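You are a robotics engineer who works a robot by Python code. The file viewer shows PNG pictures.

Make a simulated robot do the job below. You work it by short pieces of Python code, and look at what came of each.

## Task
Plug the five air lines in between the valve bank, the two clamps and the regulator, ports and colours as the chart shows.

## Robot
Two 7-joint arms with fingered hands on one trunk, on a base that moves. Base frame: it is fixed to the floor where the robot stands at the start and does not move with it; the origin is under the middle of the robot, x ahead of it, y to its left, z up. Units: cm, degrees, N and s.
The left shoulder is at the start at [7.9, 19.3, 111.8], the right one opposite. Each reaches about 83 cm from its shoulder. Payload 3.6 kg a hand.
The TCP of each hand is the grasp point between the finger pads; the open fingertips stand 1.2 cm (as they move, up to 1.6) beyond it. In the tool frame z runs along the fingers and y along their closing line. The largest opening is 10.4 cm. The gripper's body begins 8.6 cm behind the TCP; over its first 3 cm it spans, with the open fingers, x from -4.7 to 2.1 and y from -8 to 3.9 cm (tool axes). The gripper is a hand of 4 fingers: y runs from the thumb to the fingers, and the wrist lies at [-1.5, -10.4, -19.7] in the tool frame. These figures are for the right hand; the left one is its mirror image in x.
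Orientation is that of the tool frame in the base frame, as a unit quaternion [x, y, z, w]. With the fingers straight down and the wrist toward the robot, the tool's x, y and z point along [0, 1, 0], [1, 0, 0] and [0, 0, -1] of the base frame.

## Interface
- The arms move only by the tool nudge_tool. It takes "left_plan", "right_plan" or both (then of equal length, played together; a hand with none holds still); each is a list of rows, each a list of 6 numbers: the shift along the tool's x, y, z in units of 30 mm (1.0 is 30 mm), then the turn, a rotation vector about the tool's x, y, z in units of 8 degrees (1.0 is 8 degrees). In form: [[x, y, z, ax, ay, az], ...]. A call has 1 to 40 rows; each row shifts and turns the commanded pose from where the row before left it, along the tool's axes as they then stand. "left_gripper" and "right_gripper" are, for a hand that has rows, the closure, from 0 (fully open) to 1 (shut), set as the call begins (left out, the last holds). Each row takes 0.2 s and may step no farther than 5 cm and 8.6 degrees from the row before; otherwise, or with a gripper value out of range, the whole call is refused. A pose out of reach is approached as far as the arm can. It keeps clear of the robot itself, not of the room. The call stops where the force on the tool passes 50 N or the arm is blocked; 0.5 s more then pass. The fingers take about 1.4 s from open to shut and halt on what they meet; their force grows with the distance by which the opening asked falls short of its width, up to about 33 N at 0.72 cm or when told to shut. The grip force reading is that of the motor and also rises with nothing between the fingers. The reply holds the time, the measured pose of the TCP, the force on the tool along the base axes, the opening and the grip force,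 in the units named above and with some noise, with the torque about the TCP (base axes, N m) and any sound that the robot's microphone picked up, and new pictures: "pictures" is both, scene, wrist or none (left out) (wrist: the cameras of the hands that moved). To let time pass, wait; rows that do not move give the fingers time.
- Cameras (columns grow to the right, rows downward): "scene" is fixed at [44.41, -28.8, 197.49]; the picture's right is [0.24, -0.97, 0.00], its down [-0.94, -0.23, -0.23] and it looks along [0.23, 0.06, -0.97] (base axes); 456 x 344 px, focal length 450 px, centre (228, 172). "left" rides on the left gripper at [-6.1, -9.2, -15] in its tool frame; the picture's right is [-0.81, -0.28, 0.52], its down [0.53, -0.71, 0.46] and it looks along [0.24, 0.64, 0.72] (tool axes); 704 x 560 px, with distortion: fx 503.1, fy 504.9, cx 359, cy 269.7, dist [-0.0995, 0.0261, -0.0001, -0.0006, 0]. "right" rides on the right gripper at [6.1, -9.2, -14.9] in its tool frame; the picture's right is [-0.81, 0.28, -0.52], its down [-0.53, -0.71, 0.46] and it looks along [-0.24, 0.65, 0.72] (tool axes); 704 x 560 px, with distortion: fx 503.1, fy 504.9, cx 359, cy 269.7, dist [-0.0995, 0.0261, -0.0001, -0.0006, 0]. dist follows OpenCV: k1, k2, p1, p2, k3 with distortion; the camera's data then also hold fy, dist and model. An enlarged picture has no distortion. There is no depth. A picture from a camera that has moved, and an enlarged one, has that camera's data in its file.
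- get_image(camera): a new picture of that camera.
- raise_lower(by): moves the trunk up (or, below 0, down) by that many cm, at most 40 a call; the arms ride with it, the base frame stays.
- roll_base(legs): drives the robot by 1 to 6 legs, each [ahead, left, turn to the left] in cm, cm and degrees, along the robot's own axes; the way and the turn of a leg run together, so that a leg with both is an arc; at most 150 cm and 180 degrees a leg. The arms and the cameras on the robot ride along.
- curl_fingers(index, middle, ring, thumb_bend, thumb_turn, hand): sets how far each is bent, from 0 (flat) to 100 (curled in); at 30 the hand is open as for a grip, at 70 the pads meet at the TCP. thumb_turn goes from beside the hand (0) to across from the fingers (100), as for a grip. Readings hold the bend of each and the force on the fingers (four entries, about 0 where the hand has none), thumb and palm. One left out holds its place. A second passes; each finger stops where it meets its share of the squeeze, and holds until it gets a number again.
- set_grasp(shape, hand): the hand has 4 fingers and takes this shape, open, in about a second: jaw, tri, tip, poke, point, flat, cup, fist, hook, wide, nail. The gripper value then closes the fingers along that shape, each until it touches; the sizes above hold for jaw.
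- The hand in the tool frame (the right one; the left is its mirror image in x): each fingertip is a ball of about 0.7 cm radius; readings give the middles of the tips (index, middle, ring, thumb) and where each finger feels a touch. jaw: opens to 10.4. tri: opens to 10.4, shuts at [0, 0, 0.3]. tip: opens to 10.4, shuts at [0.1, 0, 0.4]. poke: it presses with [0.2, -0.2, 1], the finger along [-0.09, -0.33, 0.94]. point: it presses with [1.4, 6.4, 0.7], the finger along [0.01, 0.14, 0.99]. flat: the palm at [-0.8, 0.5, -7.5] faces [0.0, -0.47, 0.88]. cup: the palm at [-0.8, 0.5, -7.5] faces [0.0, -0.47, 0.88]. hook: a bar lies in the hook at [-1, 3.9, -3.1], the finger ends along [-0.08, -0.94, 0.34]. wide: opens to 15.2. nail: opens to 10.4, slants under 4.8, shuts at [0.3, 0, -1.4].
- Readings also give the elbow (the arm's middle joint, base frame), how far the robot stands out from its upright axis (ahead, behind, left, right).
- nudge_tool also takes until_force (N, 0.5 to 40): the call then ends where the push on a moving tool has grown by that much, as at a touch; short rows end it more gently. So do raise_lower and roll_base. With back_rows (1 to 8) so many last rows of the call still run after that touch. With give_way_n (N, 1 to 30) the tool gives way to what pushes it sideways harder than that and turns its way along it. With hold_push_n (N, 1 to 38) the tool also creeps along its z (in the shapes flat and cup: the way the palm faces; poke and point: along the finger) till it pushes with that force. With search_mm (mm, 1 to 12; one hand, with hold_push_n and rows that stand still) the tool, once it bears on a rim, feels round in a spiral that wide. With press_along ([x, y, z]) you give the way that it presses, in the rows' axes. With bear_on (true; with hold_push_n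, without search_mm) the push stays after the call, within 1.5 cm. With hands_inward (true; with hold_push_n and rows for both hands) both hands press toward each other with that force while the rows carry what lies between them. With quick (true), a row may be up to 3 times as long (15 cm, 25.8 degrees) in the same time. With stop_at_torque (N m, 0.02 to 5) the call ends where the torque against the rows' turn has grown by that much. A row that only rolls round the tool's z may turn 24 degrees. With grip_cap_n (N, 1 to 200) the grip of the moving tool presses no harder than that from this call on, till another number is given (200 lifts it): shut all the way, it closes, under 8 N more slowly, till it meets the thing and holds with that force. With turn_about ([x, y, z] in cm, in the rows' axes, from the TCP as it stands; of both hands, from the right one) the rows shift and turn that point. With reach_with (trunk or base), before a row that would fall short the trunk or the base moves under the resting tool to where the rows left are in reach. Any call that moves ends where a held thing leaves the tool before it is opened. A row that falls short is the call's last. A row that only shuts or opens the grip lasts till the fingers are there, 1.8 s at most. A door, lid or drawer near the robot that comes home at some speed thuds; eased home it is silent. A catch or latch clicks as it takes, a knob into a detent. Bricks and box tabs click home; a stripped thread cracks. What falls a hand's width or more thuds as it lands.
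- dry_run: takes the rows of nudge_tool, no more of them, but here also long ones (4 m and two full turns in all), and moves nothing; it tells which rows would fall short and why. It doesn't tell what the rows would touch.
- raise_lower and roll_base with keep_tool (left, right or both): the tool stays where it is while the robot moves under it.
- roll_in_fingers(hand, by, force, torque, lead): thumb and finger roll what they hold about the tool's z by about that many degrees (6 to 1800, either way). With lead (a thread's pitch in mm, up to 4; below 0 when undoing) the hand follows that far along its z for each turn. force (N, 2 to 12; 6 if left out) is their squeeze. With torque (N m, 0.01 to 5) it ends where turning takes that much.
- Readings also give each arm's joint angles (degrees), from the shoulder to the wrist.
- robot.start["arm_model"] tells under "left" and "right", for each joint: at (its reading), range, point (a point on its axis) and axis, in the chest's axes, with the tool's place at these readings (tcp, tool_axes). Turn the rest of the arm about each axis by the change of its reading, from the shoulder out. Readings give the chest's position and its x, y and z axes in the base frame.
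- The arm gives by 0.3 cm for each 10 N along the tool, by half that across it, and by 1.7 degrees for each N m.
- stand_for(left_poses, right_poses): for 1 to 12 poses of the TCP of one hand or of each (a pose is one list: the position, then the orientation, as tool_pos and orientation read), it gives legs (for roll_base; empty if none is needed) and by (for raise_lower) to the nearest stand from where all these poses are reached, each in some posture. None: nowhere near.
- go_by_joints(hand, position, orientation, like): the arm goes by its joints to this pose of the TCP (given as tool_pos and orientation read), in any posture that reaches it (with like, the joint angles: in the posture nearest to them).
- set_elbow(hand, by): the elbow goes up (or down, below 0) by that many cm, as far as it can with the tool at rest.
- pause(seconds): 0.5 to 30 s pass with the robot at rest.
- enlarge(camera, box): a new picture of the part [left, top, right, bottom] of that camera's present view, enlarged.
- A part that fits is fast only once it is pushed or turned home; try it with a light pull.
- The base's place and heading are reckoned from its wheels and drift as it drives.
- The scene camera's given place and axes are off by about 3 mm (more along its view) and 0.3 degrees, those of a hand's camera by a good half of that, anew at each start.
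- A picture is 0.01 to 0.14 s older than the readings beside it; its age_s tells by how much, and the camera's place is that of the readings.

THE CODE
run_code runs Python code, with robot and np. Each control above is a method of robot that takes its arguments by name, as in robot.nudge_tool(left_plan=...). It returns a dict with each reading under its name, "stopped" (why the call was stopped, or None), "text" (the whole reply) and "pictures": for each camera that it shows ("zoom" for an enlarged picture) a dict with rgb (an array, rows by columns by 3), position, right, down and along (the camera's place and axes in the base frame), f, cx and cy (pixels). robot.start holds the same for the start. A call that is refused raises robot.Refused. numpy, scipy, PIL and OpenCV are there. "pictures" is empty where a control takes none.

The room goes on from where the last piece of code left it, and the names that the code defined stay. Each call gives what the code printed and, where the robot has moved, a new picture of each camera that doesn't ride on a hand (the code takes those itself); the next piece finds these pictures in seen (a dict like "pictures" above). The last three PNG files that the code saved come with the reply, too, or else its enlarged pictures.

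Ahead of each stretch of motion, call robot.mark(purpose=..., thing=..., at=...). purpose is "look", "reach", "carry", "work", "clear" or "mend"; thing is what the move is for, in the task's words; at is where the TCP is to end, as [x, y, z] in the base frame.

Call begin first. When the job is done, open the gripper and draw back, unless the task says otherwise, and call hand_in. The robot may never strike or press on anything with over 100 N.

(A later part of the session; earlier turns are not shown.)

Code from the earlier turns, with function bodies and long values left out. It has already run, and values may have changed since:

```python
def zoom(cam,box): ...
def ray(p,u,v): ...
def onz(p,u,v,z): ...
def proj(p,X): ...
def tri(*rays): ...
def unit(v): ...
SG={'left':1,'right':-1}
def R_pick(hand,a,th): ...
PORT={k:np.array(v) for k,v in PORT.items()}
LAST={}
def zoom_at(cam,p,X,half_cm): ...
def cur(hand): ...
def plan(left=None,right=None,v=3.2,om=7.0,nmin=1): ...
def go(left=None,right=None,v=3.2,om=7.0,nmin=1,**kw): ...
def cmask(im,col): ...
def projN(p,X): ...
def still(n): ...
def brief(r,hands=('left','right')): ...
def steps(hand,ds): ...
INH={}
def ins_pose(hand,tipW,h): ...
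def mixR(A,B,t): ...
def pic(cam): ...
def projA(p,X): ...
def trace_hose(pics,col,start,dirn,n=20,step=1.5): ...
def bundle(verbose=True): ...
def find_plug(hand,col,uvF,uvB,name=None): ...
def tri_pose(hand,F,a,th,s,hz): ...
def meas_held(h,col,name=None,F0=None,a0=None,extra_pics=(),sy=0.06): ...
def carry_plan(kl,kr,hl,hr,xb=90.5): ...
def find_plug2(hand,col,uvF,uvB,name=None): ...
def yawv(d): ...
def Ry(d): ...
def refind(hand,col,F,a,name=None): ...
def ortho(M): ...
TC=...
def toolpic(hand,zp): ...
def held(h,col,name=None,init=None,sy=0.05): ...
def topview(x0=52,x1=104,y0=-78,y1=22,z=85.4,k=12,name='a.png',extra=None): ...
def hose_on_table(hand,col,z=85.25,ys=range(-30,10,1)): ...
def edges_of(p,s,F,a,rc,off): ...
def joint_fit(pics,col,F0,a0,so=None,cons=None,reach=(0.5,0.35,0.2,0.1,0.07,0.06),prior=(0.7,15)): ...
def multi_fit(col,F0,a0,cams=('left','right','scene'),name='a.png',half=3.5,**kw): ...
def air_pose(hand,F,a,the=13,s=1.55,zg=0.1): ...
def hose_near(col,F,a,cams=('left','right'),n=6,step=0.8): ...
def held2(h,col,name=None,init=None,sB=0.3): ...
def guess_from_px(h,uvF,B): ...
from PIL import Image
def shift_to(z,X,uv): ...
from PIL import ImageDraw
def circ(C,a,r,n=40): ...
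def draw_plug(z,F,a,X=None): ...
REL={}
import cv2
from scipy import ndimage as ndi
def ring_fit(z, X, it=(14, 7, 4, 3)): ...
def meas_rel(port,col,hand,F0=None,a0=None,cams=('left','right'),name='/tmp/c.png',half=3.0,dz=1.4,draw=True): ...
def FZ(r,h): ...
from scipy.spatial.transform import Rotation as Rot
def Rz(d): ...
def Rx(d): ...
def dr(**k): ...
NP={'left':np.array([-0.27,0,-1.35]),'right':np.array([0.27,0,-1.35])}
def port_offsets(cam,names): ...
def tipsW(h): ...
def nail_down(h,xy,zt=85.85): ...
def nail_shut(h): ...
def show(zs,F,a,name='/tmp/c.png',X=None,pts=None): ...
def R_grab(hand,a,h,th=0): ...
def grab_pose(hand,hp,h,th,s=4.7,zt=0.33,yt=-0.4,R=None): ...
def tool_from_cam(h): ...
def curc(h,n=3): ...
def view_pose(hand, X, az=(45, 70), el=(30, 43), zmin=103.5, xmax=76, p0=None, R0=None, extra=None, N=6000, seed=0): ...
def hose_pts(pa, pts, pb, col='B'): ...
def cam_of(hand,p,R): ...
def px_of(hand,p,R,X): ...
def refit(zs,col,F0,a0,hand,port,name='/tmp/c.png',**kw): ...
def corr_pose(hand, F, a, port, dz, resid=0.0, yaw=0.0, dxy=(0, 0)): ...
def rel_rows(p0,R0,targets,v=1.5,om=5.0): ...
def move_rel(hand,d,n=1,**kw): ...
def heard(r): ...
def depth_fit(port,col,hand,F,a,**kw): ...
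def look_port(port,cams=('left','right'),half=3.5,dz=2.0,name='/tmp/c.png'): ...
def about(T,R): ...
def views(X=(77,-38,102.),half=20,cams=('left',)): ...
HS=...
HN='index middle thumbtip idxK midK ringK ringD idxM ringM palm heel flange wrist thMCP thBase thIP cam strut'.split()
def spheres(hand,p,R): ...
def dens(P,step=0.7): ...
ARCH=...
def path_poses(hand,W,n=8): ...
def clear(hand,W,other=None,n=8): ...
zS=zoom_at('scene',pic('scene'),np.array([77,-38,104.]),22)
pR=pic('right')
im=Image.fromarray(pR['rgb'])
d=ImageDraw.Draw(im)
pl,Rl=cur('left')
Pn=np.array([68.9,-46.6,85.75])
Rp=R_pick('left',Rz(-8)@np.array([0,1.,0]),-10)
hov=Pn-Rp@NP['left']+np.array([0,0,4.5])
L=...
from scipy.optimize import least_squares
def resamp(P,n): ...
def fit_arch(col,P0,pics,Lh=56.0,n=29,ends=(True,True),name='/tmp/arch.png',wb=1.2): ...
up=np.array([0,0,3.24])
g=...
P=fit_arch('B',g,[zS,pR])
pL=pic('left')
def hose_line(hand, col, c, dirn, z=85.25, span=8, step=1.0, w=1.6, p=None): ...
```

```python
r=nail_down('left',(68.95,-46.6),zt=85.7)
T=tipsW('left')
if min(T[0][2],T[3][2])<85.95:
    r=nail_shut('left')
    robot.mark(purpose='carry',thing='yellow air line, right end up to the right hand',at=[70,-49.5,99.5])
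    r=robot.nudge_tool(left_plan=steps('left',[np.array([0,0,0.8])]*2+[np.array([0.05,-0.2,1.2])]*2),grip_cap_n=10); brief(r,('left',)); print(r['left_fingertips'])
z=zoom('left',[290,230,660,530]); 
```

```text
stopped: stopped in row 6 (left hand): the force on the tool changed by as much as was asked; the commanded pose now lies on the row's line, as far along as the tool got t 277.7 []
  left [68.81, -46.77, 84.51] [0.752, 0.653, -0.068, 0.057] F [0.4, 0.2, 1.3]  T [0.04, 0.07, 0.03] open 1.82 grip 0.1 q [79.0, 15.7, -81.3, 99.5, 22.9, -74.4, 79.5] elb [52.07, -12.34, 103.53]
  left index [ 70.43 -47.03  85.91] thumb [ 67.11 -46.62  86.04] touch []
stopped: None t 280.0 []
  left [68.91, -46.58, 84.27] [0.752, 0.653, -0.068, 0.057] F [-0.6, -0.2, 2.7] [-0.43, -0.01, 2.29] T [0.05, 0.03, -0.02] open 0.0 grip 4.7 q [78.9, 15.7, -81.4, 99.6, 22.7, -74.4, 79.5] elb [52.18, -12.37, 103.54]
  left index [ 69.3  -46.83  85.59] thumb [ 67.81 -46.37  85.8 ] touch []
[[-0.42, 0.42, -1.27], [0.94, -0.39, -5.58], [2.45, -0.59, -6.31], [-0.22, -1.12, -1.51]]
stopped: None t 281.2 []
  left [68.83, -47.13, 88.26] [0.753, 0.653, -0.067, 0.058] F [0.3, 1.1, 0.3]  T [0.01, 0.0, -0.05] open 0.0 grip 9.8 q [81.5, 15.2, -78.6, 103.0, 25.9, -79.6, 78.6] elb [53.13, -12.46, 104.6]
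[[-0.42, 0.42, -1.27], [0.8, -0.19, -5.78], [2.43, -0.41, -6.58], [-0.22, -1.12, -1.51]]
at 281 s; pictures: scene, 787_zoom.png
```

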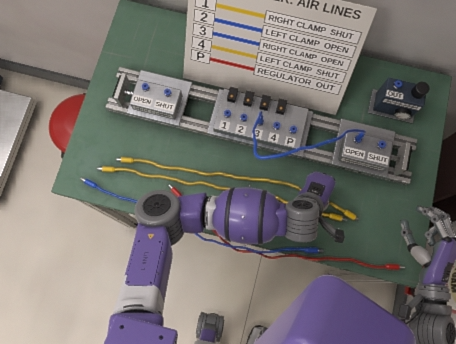

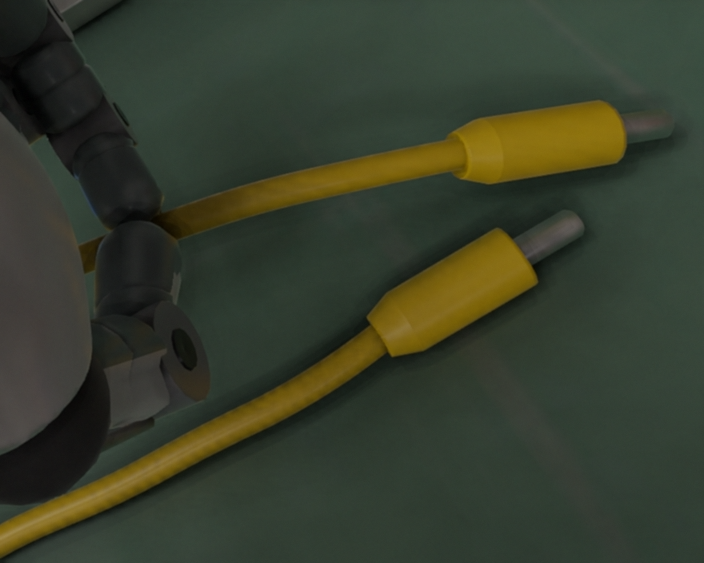

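```python
pl,Rl=cur('left'); pr,Rr=cur('right')
H=np.array([70.,-49.5,99.]); RH=R_pick('left',Rz(4)@np.array([0,1.,0]),0)
G0=H+[0,-4.6,-1.6]
Rg=R_grab('right',[0.0,-0.72,-0.69],45,12); pre=G0-6.5*Rg[:,2]-4*Rg[:,0]
L=[(pl+[0.4,-1,5],mixR(Rl,RH,0.45)),(H,RH)]
Rr_=[(pr+[-0.5,0,-2],mixR(Rr,Rg,0.4)),(pre,Rg)]
print(pre); clear('left',L,other=(pre,Rg)); 
C,rr=spheres('right',pre,Rg); print('lowest',(C[:,2]-rr).min(),HN[(C[:,2]-rr).argmin()])
if dr(left=L,right=Rr_):
    r=go(left=L,right=Rr_,right_gripper=0.74,v=2.2,om=6); print(r['left_fingertips'])
    r=robot.pause(seconds=0.5)
    pL=pic('left'); pR=pic('right'); Image.fromarray(pL['rgb']).save('/tmp/d_L.png'); Image.fromarray(pR['rgb']).save('/tmp/d_R.png')
```

```text
[ 65.19 -60.01  97.79]
CLEAR left {'B1': (4.7, 'ringM', 2.0, [77.0, -44.0, 110.0]), 'right': (8.3, 'thIP', 1.75, [64.0, -59.0, 97.0])}
lowest 95.56126590214565 wrist
DRY: every row is in reach
stopped: None t 283.6 []
  left [70.02, -49.46, 99.07] [0.683, 0.731, -0.002, 0.001] F [0.9, 0.1, -0.3]  T [0.0, 0.03, -0.02] open 0.0 grip 10.4 q [97.7, 0.5, -76.7, 94.3, 35.8, -103.4, 85.0] elb [56.88, -20.49, 112.73]
  right [65.12, -59.87, 97.79] [0.707, 0.494, 0.506, 0.025] F [0.0, 0.9, 1.0]  T [-0.01, -0.02, 0.02] open 2.75 grip 0.1 q [-4.9, 31.3, 5.7, 136.5, -10.4, -23.0, 83.9] elb [16.24, -72.62, 96.58]
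   left err [0.02 0.04 0.07] 0.28 rows 9
   right err [-0.07  0.14  0.  ] 0.12 rows 9
[[-0.42, 0.42, -1.27], [0.8, -0.19, -5.78], [2.43, -0.41, -6.58], [-0.22, -1.12, -1.51]]
at 284 s; pictures: scene, d_L.png, d_R.png
```

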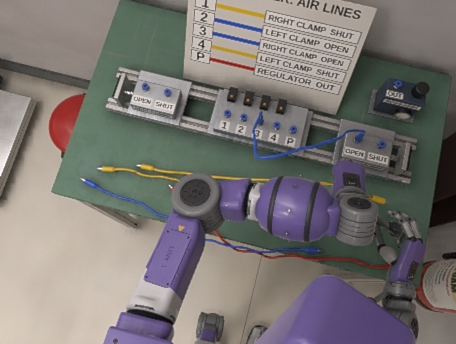

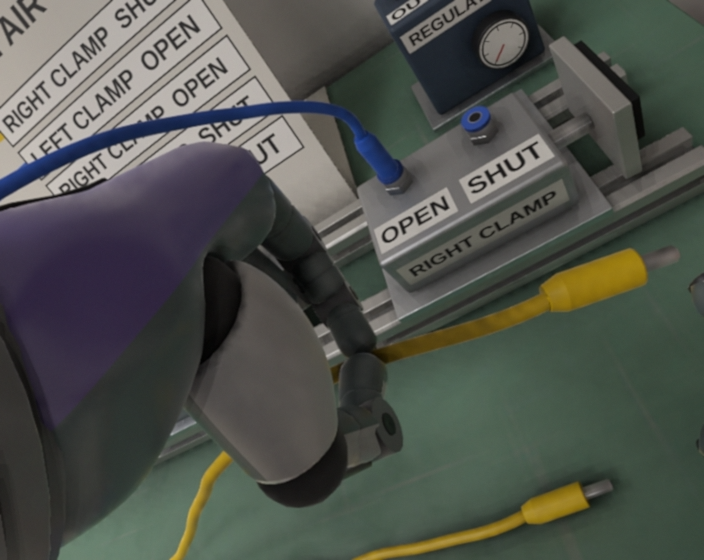

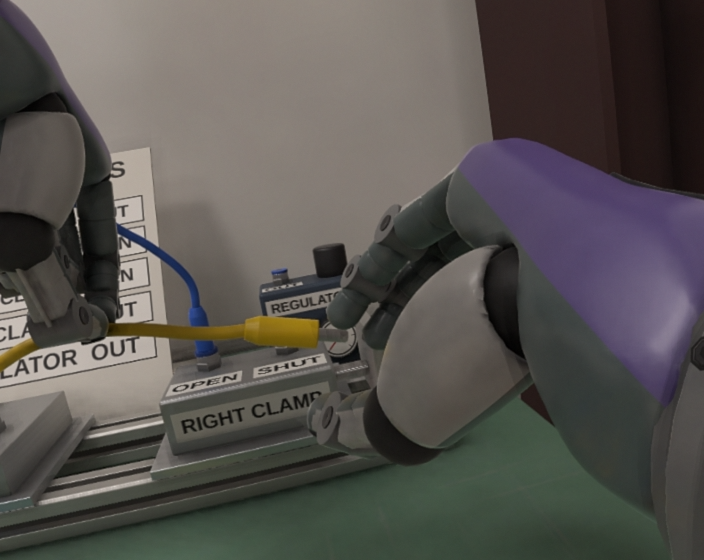

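```python
def air_fit(col,uvL,uvR,name='/tmp/c.png'):
    # uvL, uvR: pixels (front face, cone back) in the left and right picture
    pL=pic('left'); pR=pic('right')
    F0,e1=tri(ray(pL,*uvL[0]),ray(pR,*uvR[0])); B0,e2=tri(ray(pL,*uvL[1]),ray(pR,*uvR[1])); a0=unit(F0-B0); print('rough',F0,a0,'len %.2f'%np.linalg.norm(F0-B0),e1,e2)
    F0=(F0+B0)/2+1.62*a0
    zs=[zoom_at('left',pL,F0-1.6*a0,4),zoom_at('right',pR,F0-1.6*a0,4)]
    out=joint_fit(zs,col,F0,a0,so=[0.08,0.08],reach=(0.3,0.2,0.1,0.07,0.06)); F,a=out[0],unit(out[1]); print('fit',F,a,out[4].ravel(),out[5])
    show(out[3],F,a,name); return F,a
F,a=air_fit('Y',[(640,267),(545,297)],[(318,334),(246,331)])
hp=hose_near('Y',F,a); print(hp)
```

```text
rough [ 69.33 -59.22  97.97] [-0.07 -0.97 -0.23] len 3.16 [0.002, 0.002] [0.019, 0.019]
fit [ 69.49 -59.35  97.88] [-0.11 -0.96 -0.26] [-0.01 -0.01 -0.02  0.04] 17.2
[[ 69.74 -56.2   98.76]
 [ 69.46 -55.45  98.77]
 [ 69.08 -54.77  98.99]
 [ 68.95 -54.05  99.31]
 [ 68.98 -53.3   99.58]
 [ 69.11 -52.53  99.74]
 [ 69.24 -51.76  99.91]]
at 285 s; pictures: c.png, b.png
```

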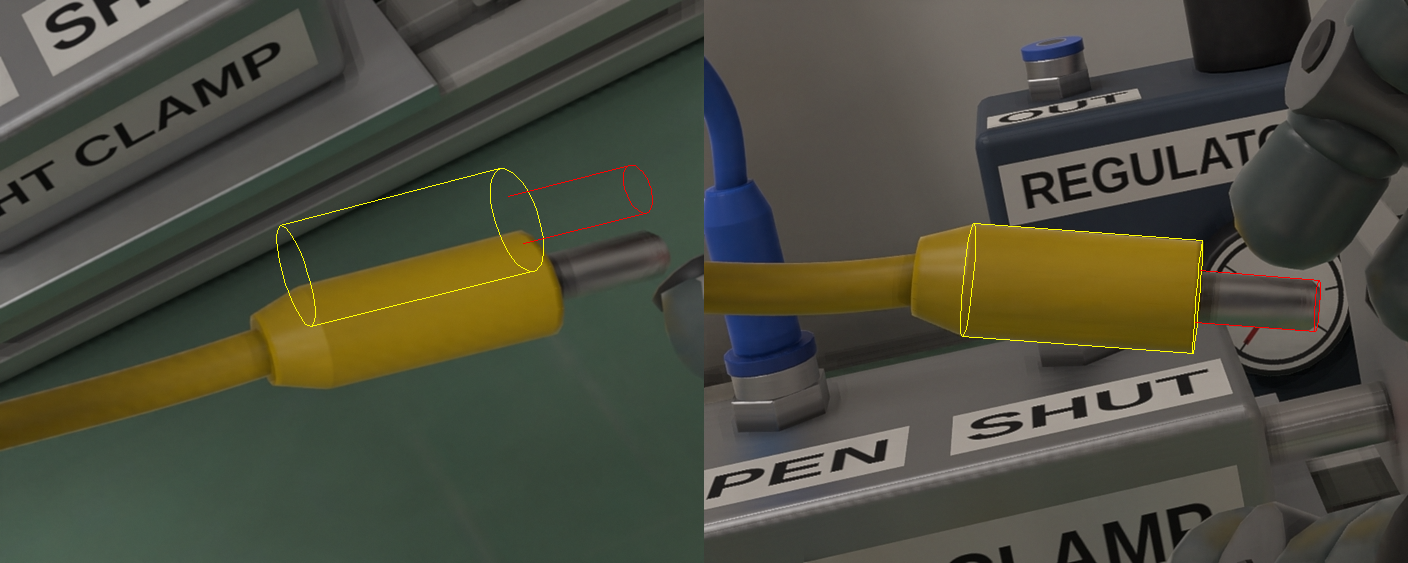

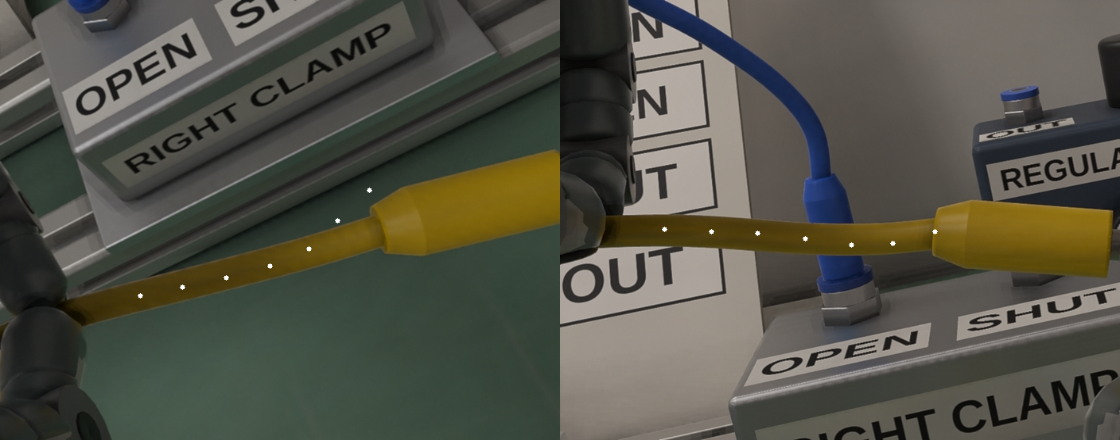

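```python
def blob(p,col,box):
    m=cmask(p['rgb'],col).astype(np.uint8)[box[1]:box[3],box[0]:box[2]]; dt=cv2.distanceTransform(m,cv2.DIST_L2,3); k=dt>0.7*dt.max(); v,u=np.nonzero(k); return np.array([u.mean()+box[0],v.mean()+box[1]])
for k in range(4):
    r=robot.pause(seconds=0.7)
    print(r['clock'],blob(pic('left'),'Y',(480,180,704,400)),blob(pic('right'),'Y',(200,260,400,420)))
pL=pic('left'); pR=pic('right'); Image.fromarray(pL['rgb']).save('/tmp/d_L.png'); Image.fromarray(pR['rgb']).save('/tmp/d_R.png')
```

```text
286.1 [602.09 294.93] [279.55 333.77]
286.8 [602.08 295.19] [279.64 333.85]
287.4 [602.17 295.21] [279.62 333.87]
288.1 [602.06 295.3 ] [279.66 333.91]
at 288 s; pictures: scene, d_L.png, d_R.png
```

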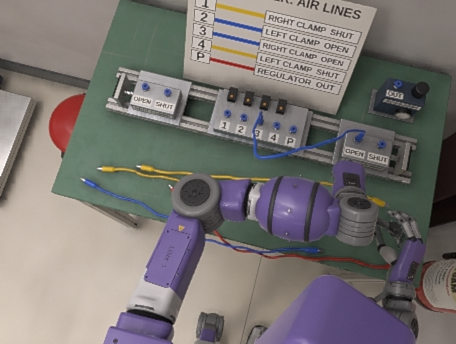

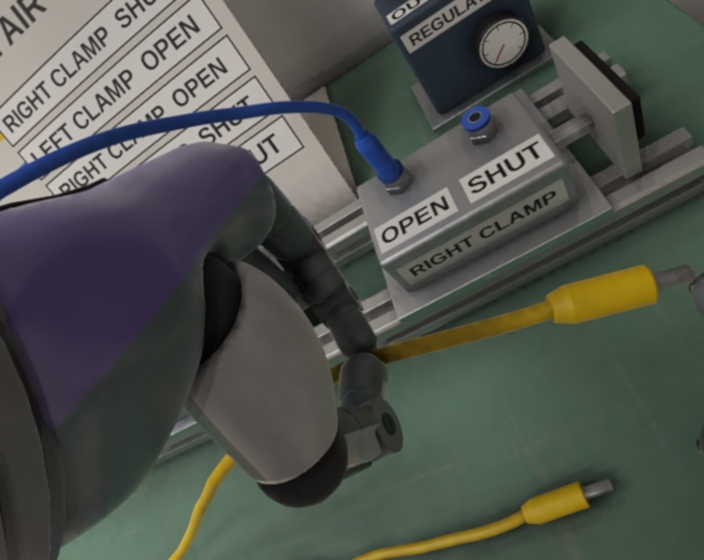

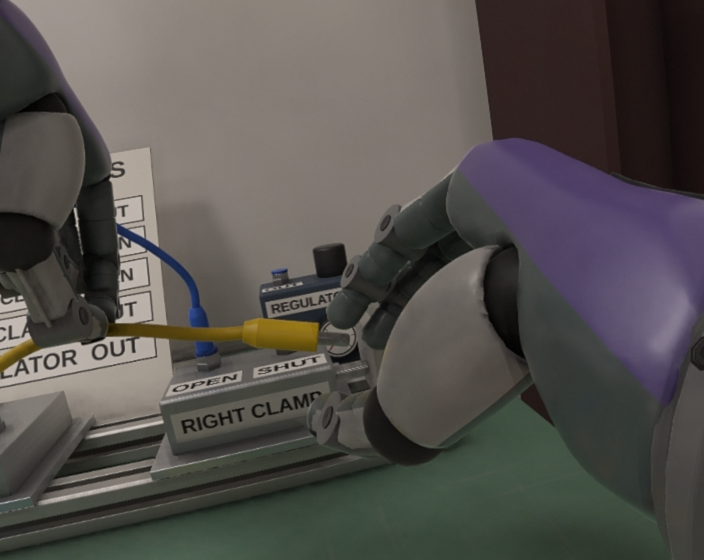

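```python
F,a=air_fit('Y',[(654,284),(550,305)],[(318,337),(244,332)])
hp=hose_near('Y',F,a); print(hp)
for th in (-10,0,12,25):
    pg,Rg=grab_pose('right',hp,45,th)
    W=[(pg-3*Rg[:,2]-0.5*Rg[:,0],Rg),(pg,Rg)]
    C,rr=spheres('right',pg,Rg); print(th,pg,Rg[:,2],'lowest %.1f'%(C[:,2]-rr).min()); clear('right',W); dr(right=W)
```

```text
rough [ 68.55 -59.19  98.07] [-0.2  -0.95 -0.22] len 3.20 [0.046, 0.046] [0.02, 0.02]
fit [ 68.97 -59.22  97.76] [-0.13 -0.96 -0.25] [ 0.07  0.29  0.04 -0.19] 49.4
[[ 69.45 -56.1   98.58]
 [ 69.54 -55.3   98.62]
 [ 69.65 -54.52  98.72]
 [ 69.8  -53.74  98.86]
 [ 69.89 -52.98  99.08]
 [ 69.95 -52.21  99.28]
 [ 70.01 -51.44  99.49]]
-10 [ 69.25 -54.64  99.06] [ 0.98 -0.16  0.13] lowest 80.9
CLEAR right {'B1': (12.9, 'index', 2.0, [82.0, -49.0, 104.0]), 'left': (1.6, 'idxK', 1.75, [64.0, -50.0, 105.0])}
DRY: every row is in reach
0 [ 69.37 -54.67  99.15] [ 0.98 -0.13 -0.16] lowest 86.7
CLEAR right {'B1': (12.4, 'index', 2.0, [82.0, -49.0, 104.0]), 'left': (1.0, 'idxM', 2.0, [64.0, -50.0, 105.0])}
DRY: every row is in reach
12 [ 69.51 -54.7   99.21] [ 0.89 -0.08 -0.46] lowest 93.6
CLEAR right {'B1': (11.9, 'index', 2.0, [83.0, -50.0, 103.0]), 'left': (0.6, 'idxM', 2.0, [64.0, -50.0, 105.0])}
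DRY: every row is in reach
25 [ 69.66 -54.72  99.22] [ 0.73 -0.03 -0.68] lowest 96.8
CLEAR right {'B1': (11.6, 'index', 2.0, [83.0, -50.0, 103.0]), 'left': (0.8, 'palm', 2.0, [64.0, -50.0, 105.0])}
DRY: right hand would fall short: row 4, 5, 6 (row 4: joint 4 at its end (1 is at the shoulder); short by 0.5 cm and 2.0 degrees; another posture of the arm reaches the last pose; with reach_with the robot looks for a place from which the rows are in reach)
at 288 s; pictures: scene, c.png, b.png
```

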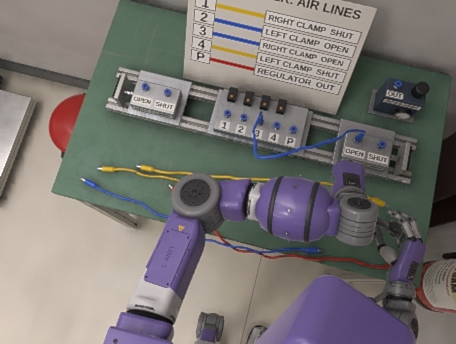

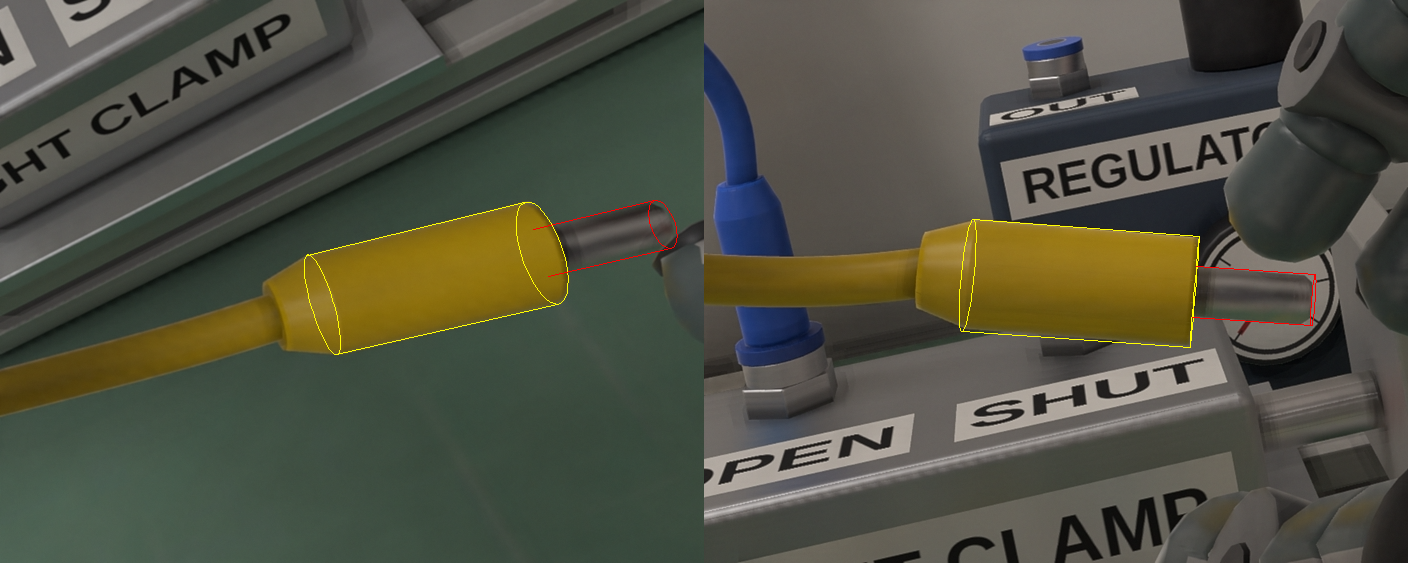

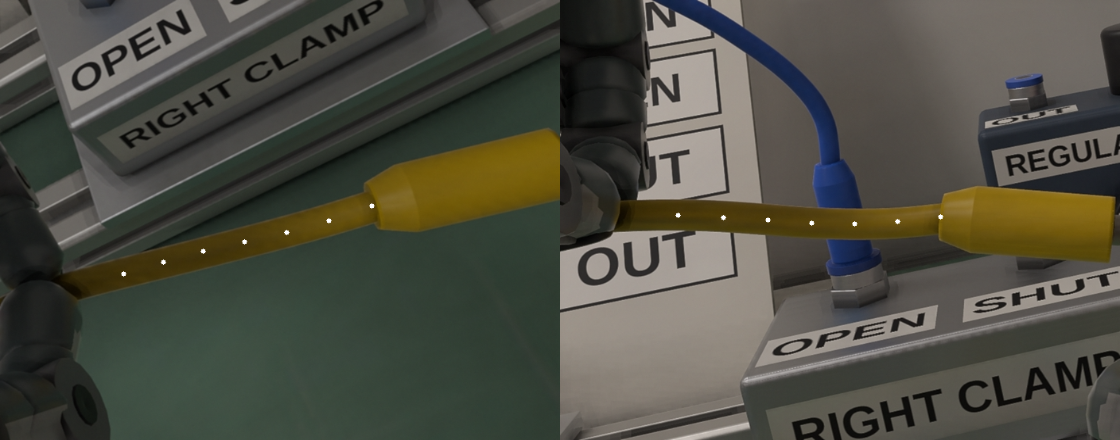

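```python
pg,Rg=grab_pose('right',hp,45,7,s=4.7)
W=[(pg-3.6*Rg[:,2]-0.6*Rg[:,0],Rg)]; W2=[(pg-1.0*Rg[:,2],Rg)]
robot.mark(purpose='reach',thing='yellow air line, hose just behind its right plug',at=list(map(float,pg)))
if dr(right=W+W2):
    r=go(right=W+W2,v=1.6,om=6,until_force=4)
def hose_stereo(col,hand,hp0,cams=('left','right'),name='/tmp/b.png',half=4.0):
    # raw stereo of the hose's centre line at the given points, and of the cone's back
    c=np.mean(hp0[:5],0); zs=[zoom_at(cm,pic(cm),c,half) for cm in cams]; out=[]
    Ms=[ndi.gaussian_filter(cmask(z['rgb'],col).astype(float),1.0) for z in zs]
    for i,q in enumerate(hp0):
        d=unit(hp0[max(i-1,0)]-hp0[min(i+1,len(hp0)-1)]); A=[d]; b=[0.]; wd=[]
        for z,M in zip(zs,Ms):
            v=unit(q-np.array(z['position'])); n=unit(np.cross(d,v)); k=np.arange(-1.1,1.1,0.01); Q=projN(z,q+k[:,None]*n)
            m=ndi.map_coordinates(M,[Q[:,1],Q[:,0]],order=1,cval=0)>0.5; lab,nl=ndi.label(m)
            if nl==0: wd.append(0); continue
            _,km,w=min((abs(k[lab==j].mean()),k[lab==j].mean(),(lab==j).sum()*0.01) for j in range(1,nl+1)); wd.append(w)
            if 0.45<w<0.8: A.append(n); b.append(km)
        ok=len(A)==3; A=np.array(A); x=np.linalg.lstsq(np.vstack([A,0.02*np.eye(3)]),np.r_[b,0,0,0],rcond=None)[0]
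        out.append(np.r_[q+x,ok,wd])
    out=np.array(out); p,R=curc(hand); ims=[]
    for z in zs:
        im=Image.fromarray(z['rgb']).convert('RGB'); dd=ImageDraw.Draw(im)
        for q in out:
            u,v=proj(z,q[:3]); dd.ellipse([u-3,v-3,u+3,v+3],fill=(255,255,255) if q[3] else (255,0,0))
        for t in LAST[hand+'_fingertips'][:2]+LAST[hand+'_fingertips'][3:]:
            t=p+R@np.array(t); u,v=proj(z,t); rr=0.7*z['f']/((t-np.array(z['position']))@np.array(z['along'])); dd.ellipse([u-rr,v-rr,u+rr,v+rr],outline=(0,255,255))
        ims.append(im)
    W=Image.new('RGB',(sum(i.size[0] for i in ims),max(i.size[1] for i in ims))); x0=0
    for i in ims: W.paste(i,(x0,0)); x0+=i.size[0]
    W.save(name); print(np.c_[(out[:,:3]-p)@R,out[:,3:]]); REL['hz']=zs
    return out,(p,R)
o,(p,R)=hose_stereo('Y','right',hp)
```

```text
DRY: every row is in reach
stopped: None t 292.5 []
  right [68.56, -54.76, 99.47] [0.645, 0.506, 0.408, 0.401] F [0.1, 0.0, -0.8]  T [-0.02, -0.02, 0.04] open 2.75 grip 0.0 q [6.5, 12.7, -15.8, 127.6, -87.3, -30.2, 92.3] elb [19.8, -62.14, 90.74]
   right err [ 0.04 -0.17 -0.06] 0.48 rows 13
[[-1.4  -0.14  1.3   0.    0.    0.24]
 [-0.6   0.03  1.17  0.    0.    0.5 ]
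 [ 0.19  0.02  1.17  0.    0.25  0.56]
 [ 0.97  0.09  1.16  0.    0.    0.56]
 [ 1.74  0.19  1.09  0.    0.    0.56]
 [ 2.53  0.28  0.99  0.    0.    0.57]
 [ 3.33  0.33  0.91  0.    0.21  0.56]]
at 292 s; pictures: scene, b.png
```

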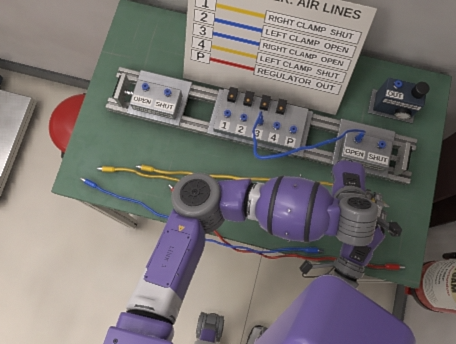

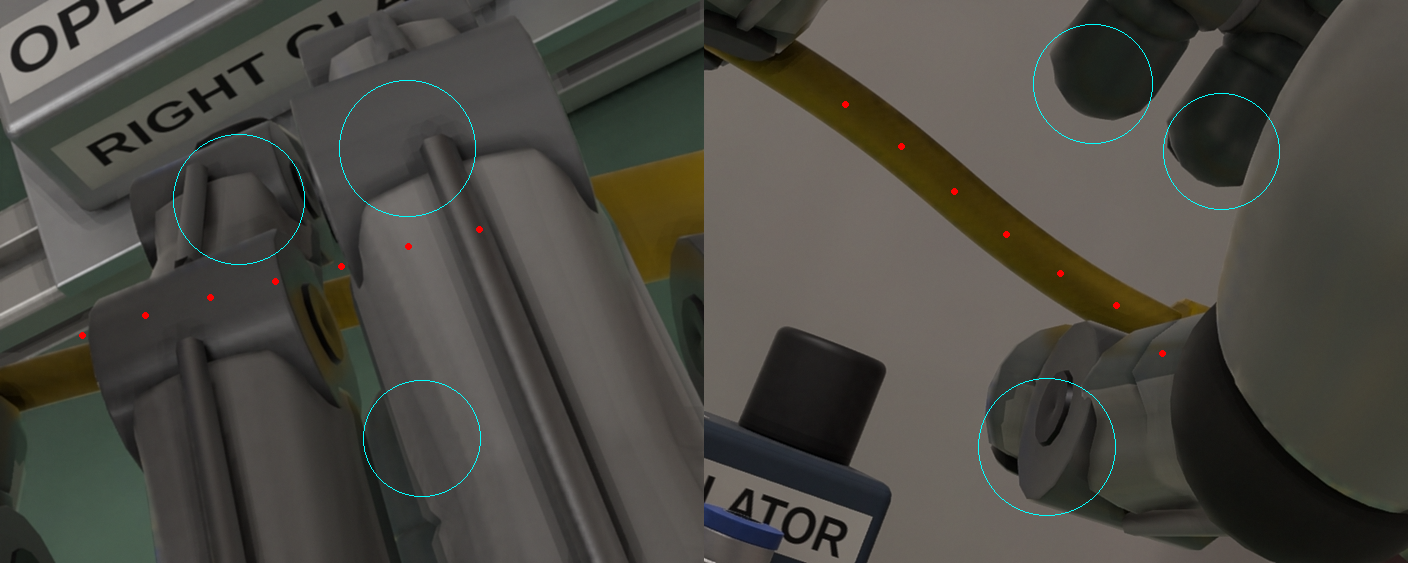

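```python
def curc(h,n=2):
    ps=[];Rs=[]
    for i in range(n):
        q=list(robot.get_image(camera=h)['pictures'].values())[0]; M=np.c_[q['right'],q['down'],q['along']]; U,_,Vt=np.linalg.svd(M@TC[h][1].T); Rr=U@Vt
        Rs.append(Rr); ps.append(np.array(q['position'])-Rr@TC[h][0])
    U,_,Vt=np.linalg.svd(np.mean(Rs,0)); return np.mean(ps,0),U@Vt
print(curc('right')[0],cur('right')[0])
o,(p,R)=hose_stereo('Y','right',hp+[-0.35,0,0.1],half=5)
```

```text
[ 68.64 -54.75  99.48] [ 68.56 -54.76  99.47]
[[-1.34 -0.38  0.85  0.    0.    0.11]
 [-0.54 -0.34  0.78  0.    0.    0.47]
 [ 0.25 -0.37  0.79  0.    0.    0.55]
 [ 1.04 -0.3   0.78  0.    0.    0.55]
 [ 1.83 -0.2   0.72  0.    0.    0.55]
 [ 2.62 -0.12  0.62  0.    0.    0.55]
 [ 3.41 -0.06  0.54  0.    0.34  0.55]]
at 292 s; pictures: b.png
```

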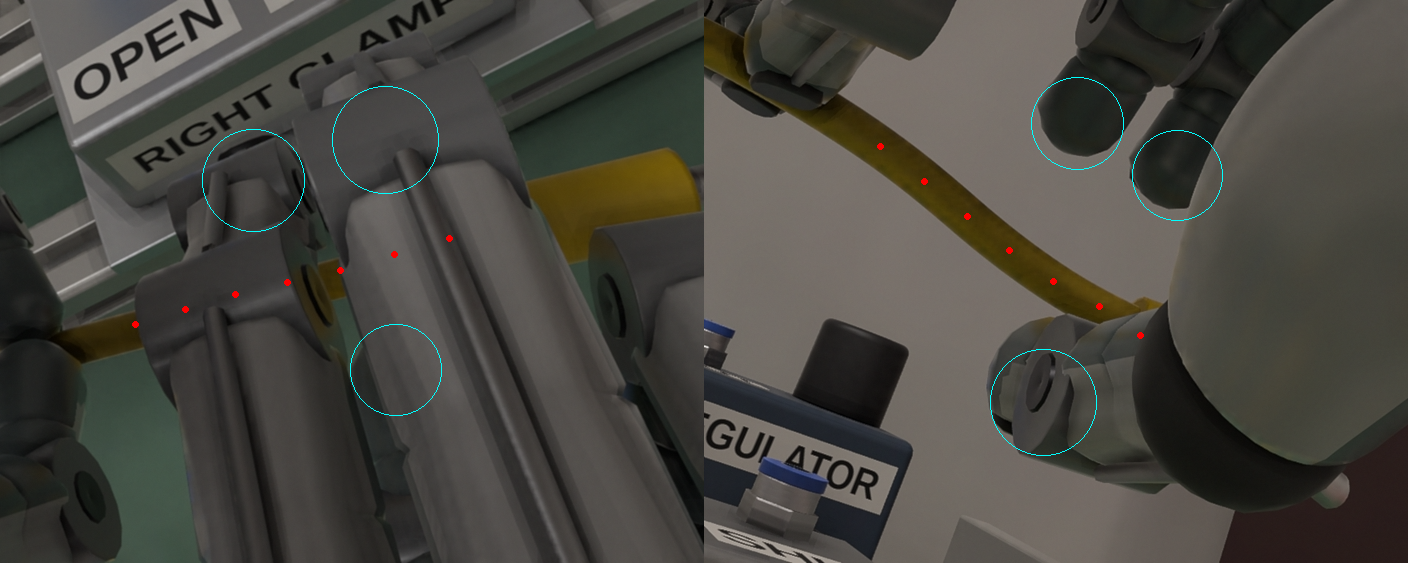

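```python
def grab(hand,d,cap=18):
    r=robot.nudge_tool(**{hand+'_plan':[list(np.array(d,float)/3)+[0,0,0]]},until_force=5)
    r=robot.nudge_tool(**{hand+'_plan':still(1),hand+'_gripper':1.0},grip_cap_n=cap); brief(r); print(r[hand+'_fingertips'],r[hand+'_finger forces'])
    held_view(hand)
def held_view(hand,name='/tmp/c.png'):
    p,R=curc(hand); s=SG[hand]; o='left' if hand=='right' else 'right'
    zs=[zoom_at(o,pic(o),p+2.0*s*R[:,0],5),zoom_at(hand,pic(hand),p+2.6*s*R[:,0],5.2)]
    show(zs,p+R@np.array([4.7*s,-0.3,0.35]),R@np.array([s,0,0.]),name); REL['hv']=zs
grab('right',[0.25,-0.15,0.42])
```

```text
stopped: None t 294.8 []
  left [70.14, -49.5, 98.91] [0.683, 0.731, -0.002, 0.001] F [-0.1, -0.3, 0.2] [0.12, -0.18, -0.59] T [0.01, 0.01, 0.0] open 0.0 grip 10.0 q [97.6, 0.6, -76.7, 94.3, 35.8, -103.3, 85.0] elb [56.79, -20.17, 112.44]
  right [68.84, -54.67, 99.5] [0.645, 0.506, 0.409, 0.4] F [0.7, 0.3, 1.4] [0.16, 0.13, 0.28] T [0.03, 0.0, -0.01] open 0.01 grip 18.4 q [7.2, 12.3, -16.0, 126.7, -87.6, -30.2, 92.5] elb [20.0, -62.06, 90.97]
[[0.98, 0.28, 0.38], [-0.98, 0.38, 0.56], [-2.52, -0.65, -5.56], [0.0, -1.28, 0.37]] [0.0, 0.2, 0.0, 0.0, 0.1, 0.0]
at 295 s; pictures: scene, c.png
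```

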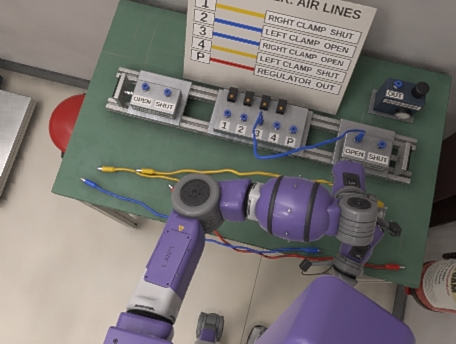

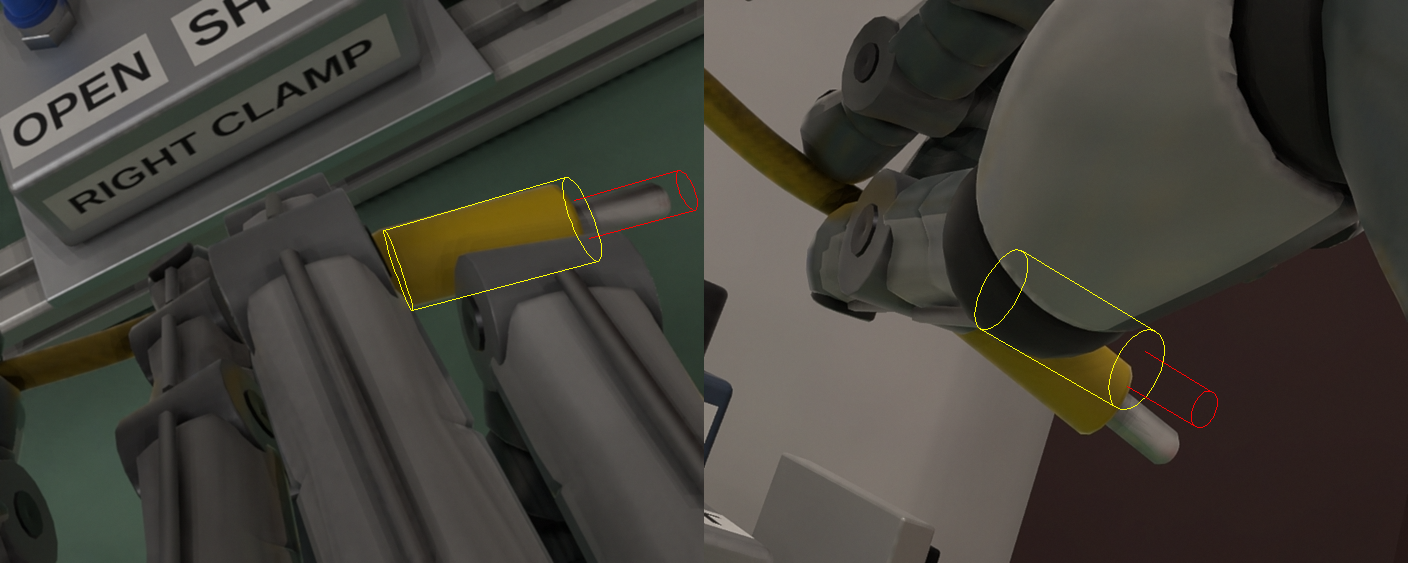

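```python
p,R=curc('right')
out=joint_fit(REL['hv'],'Y',p+R@np.array([-4.55,-1.0,0.35]),R@unit(np.array([-0.99,-0.13,0])),so=[0.1,0.02],reach=(0.3,0.2,0.1,0.07,0.06)); F,a=out[0],unit(out[1])
INH['right']=(R.T@(F-p),R.T@a); print(INH['right'],out[4],out[5]); show(out[3],F,a)
def view_pose(hand,X,az=(40,65),el=(25,42),D=(34,52),ok=None,p0=None,R0=None,N=40000,seed=0,wD=0.3):
    rng=np.random.default_rng(seed); s=SG[hand]
    if p0 is None: p0,R0=cur(hand)
    c,M=TC[hand]; A=np.radians(rng.uniform(*az,N)); E=np.radians(rng.uniform(*el,N)); Dd=rng.uniform(*D,N)
    cam=X+Dd[:,None]*np.c_[-np.cos(A)*np.cos(E),s*np.sin(A)*np.cos(E),np.sin(E)]
    u=rng.uniform(420,630,N); v=rng.uniform(70,330,N); good=(u-420>(v-200)*0.5)
    if hand=='right': u=718-u
    dt=np.c_[(u-359)/503,(v-270)/505,np.ones(N)]; dt=(dt/np.linalg.norm(dt,axis=1)[:,None])@M.T
    dw=(X-cam)/Dd[:,None]; d0=dt@R0.T; ax=np.cross(d0,dw); an=np.arccos(np.clip((d0*dw).sum(1),-1,1))
    Q=Rot.from_rotvec(dw*np.radians(rng.uniform(-25,25,N))[:,None])*Rot.from_rotvec(ax/np.linalg.norm(ax,axis=1)[:,None]*an[:,None])
    Rm=Q.as_matrix()@R0; P=cam-Rm@c
    cost=np.linalg.norm(P-p0,axis=1)+0.25*np.degrees(Q.magnitude())+wD*Dd
    good&=ok(P); cost[~good]=1e9; idx=np.argsort(cost)[:5]
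    for i in idx: print('%.1f'%cost[i],P[i],Rm[i][:,2],np.round([np.degrees(A[i]),np.degrees(E[i]),Dd[i],u[i],v[i]]))
    return [(P[i],Rm[i]) for i in idx if cost[i]<1e8]
V=view_pose('left',PORT['4'],az=(42,60),ok=lambda P:(P[:,0]<65)&(P[:,1]>-14)&(P[:,2]>100))
pv,Rv=V[0]
pl,Rl=cur('left')
L=[(pl+[-0.5,2,3.5],Rl),(np.array([63.,-39,104]),mixR(Rl,Rv,0.15)),(np.array([60.5,-25,103]),mixR(Rl,Rv,0.6)),(pv,Rv)]
clear('left',L); dr(left=L)
```

```text
(array([-4.45, -0.69,  0.86]), array([-0.99, -0.11,  0.09])) [[ 0.11  0.04]
 [-0.   -0.  ]] 7.5
58.3 [ 64.52 -13.24 102.05] [-0.23 -0.5  -0.84] [ 42.  39.  43. 467. 112.]
58.5 [ 64.79 -14.   102.75] [-0.35 -0.5  -0.79] [ 45.  41.  42. 438.  94.]
59.1 [ 64.13 -11.05 100.57] [-0.2  -0.45 -0.87] [ 42.  37.  42. 536.  73.]
59.2 [ 64.62 -12.94 102.56] [-0.27 -0.52 -0.81] [ 44.  40.  43. 476. 107.]
59.3 [ 64.16 -12.31 101.23] [-0.24 -0.47 -0.85] [ 43.  37.  43. 461.  94.]
CLEAR left {'B1': (2.6, 'ringM', 2.25, [70.0, -31.0, 111.0]), 'right': (0.9, 'thMCP', 0.12, [63.0, -54.0, 105.0])}
DRY: every row is in reach
at 297 s; pictures: scene, c.png
```

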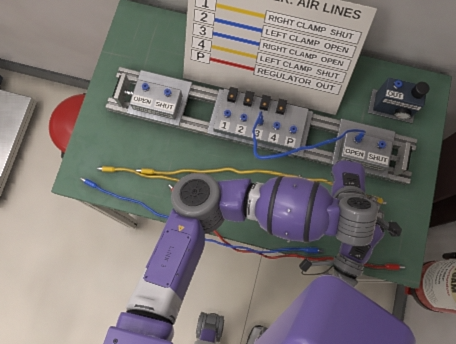

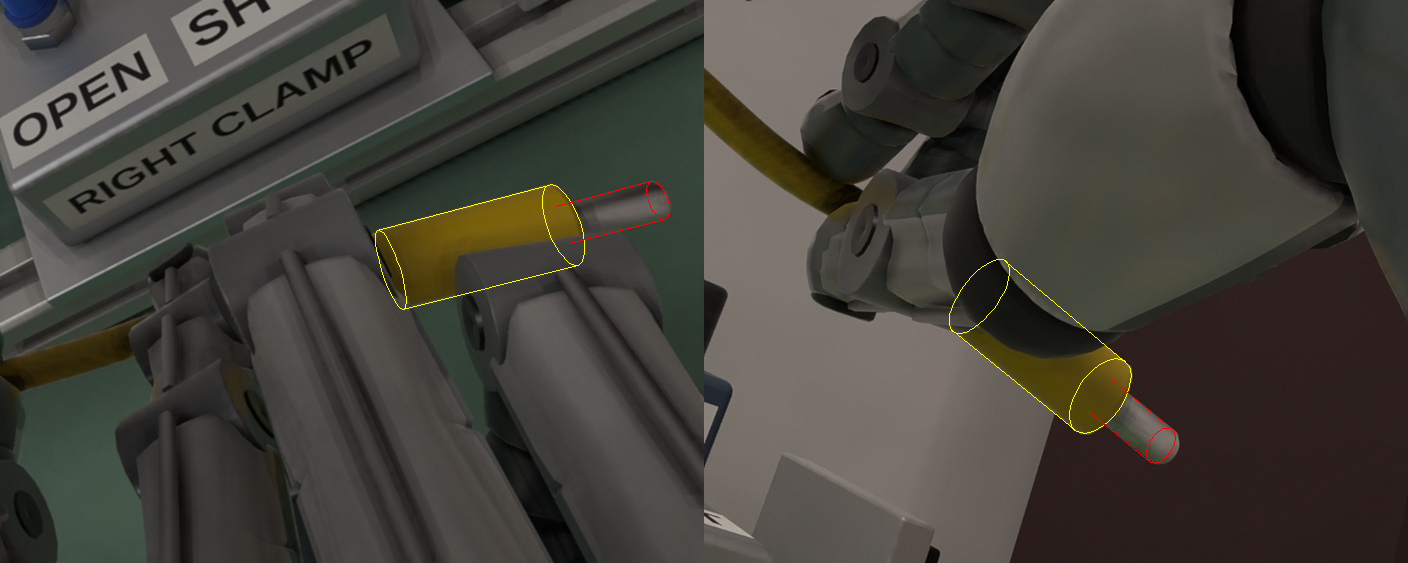

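```python
robot.mark(purpose='clear',thing='yellow air line, left hand lets go',at=list(map(float,pv)))
P=plan(left=[(pl+[-0.3,0.8,1.8],Rl),(pl+[-1.5,3,4.0],Rl)],v=1.4)
r=robot.nudge_tool(left_plan=still(3)+P['left_plan'],left_gripper=0.7,until_force=4); brief(r); print(r['right_fingertips'])
pL=pic('left'); pR=pic('right'); Image.fromarray(pL['rgb']).save('/tmp/d_L.png'); Image.fromarray(pR['rgb']).save('/tmp/d_R.png')
```

```text
stopped: None t 300.7 ['heard: thud']
  left [68.73, -46.46, 103.03] [0.683, 0.731, -0.002, 0.001] F [0.0, 0.1, -0.5]  T [-0.01, 0.01, -0.02] open 3.16 grip 0.1 q [110.5, 7.2, -82.5, 103.1, 50.4, -101.8, 93.3] elb [58.14, -16.73, 118.9]
  right [69.02, -54.59, 99.28] [0.645, 0.506, 0.409, 0.4] F [-0.5, -0.7, -0.5]  T [0.0, -0.01, 0.04] open 0.01 grip 17.9 q [7.3, 12.3, -16.0, 126.9, -87.4, -30.1, 92.3] elb [20.35, -62.11, 90.91]
[[0.81, -0.16, 0.19], [-0.98, -0.27, 0.01], [-2.46, -0.61, -6.19], [0.06, 0.1, 0.11]]
at 301 s; pictures: scene, d_L.png, d_R.png
```

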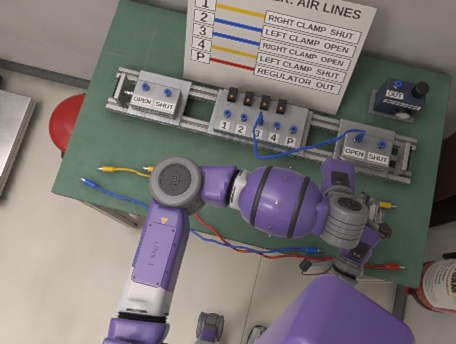

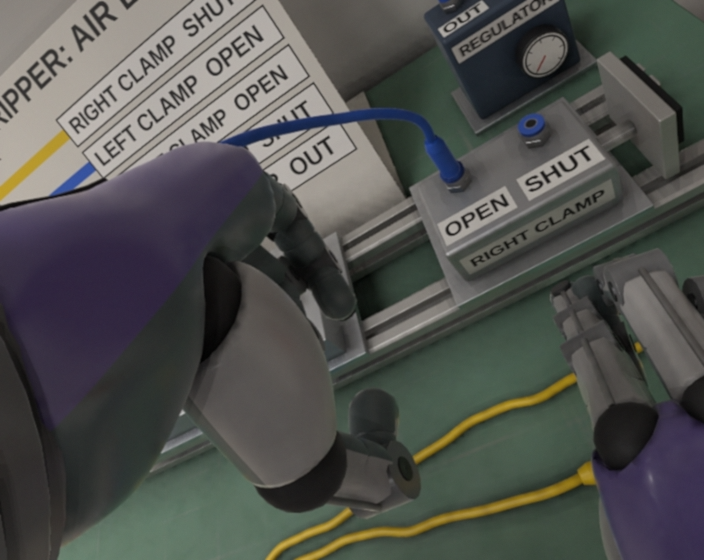

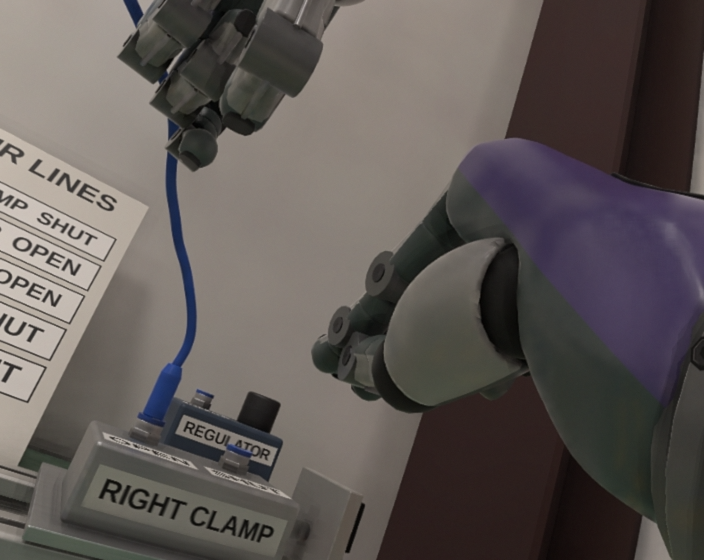

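```python
topview()
pL=pic('left')
for u,v in [(420,457),(450,437),(480,416),(520,402),(550,392),(575,378),(640,346),(345,516),(300,537)]: print((u,v),onz(pL,u,v,85.25))
for u,v in [(420,527),(480,511),(540,495),(580,478),(330,550)]: print('Y1',(u,v),onz(pL,u,v,85.25))
```

```text
(420, 457) [ 70.64 -40.74  85.25]
(450, 437) [ 71.08 -43.23  85.25]
(480, 416) [ 71.56 -45.68  85.25]
(520, 402) [ 71.3  -48.5   85.25]
(550, 392) [ 71.08 -50.51  85.25]
(575, 378) [ 71.22 -52.29  85.25]
(640, 346) [ 71.3  -56.65  85.25]
(345, 516) [ 68.85 -34.03  85.25]
(300, 537) [ 68.61 -29.96  85.25]
Y1 (420, 527) [ 66.43 -39.35  85.25]
Y1 (480, 511) [ 66.05 -43.53  85.25]
Y1 (540, 495) [ 65.66 -47.36  85.25]
Y1 (580, 478) [ 65.71 -49.92  85.25]
Y1 (330, 550) [ 67.05 -32.31  85.25]
at 305 s; pictures: a.png
```

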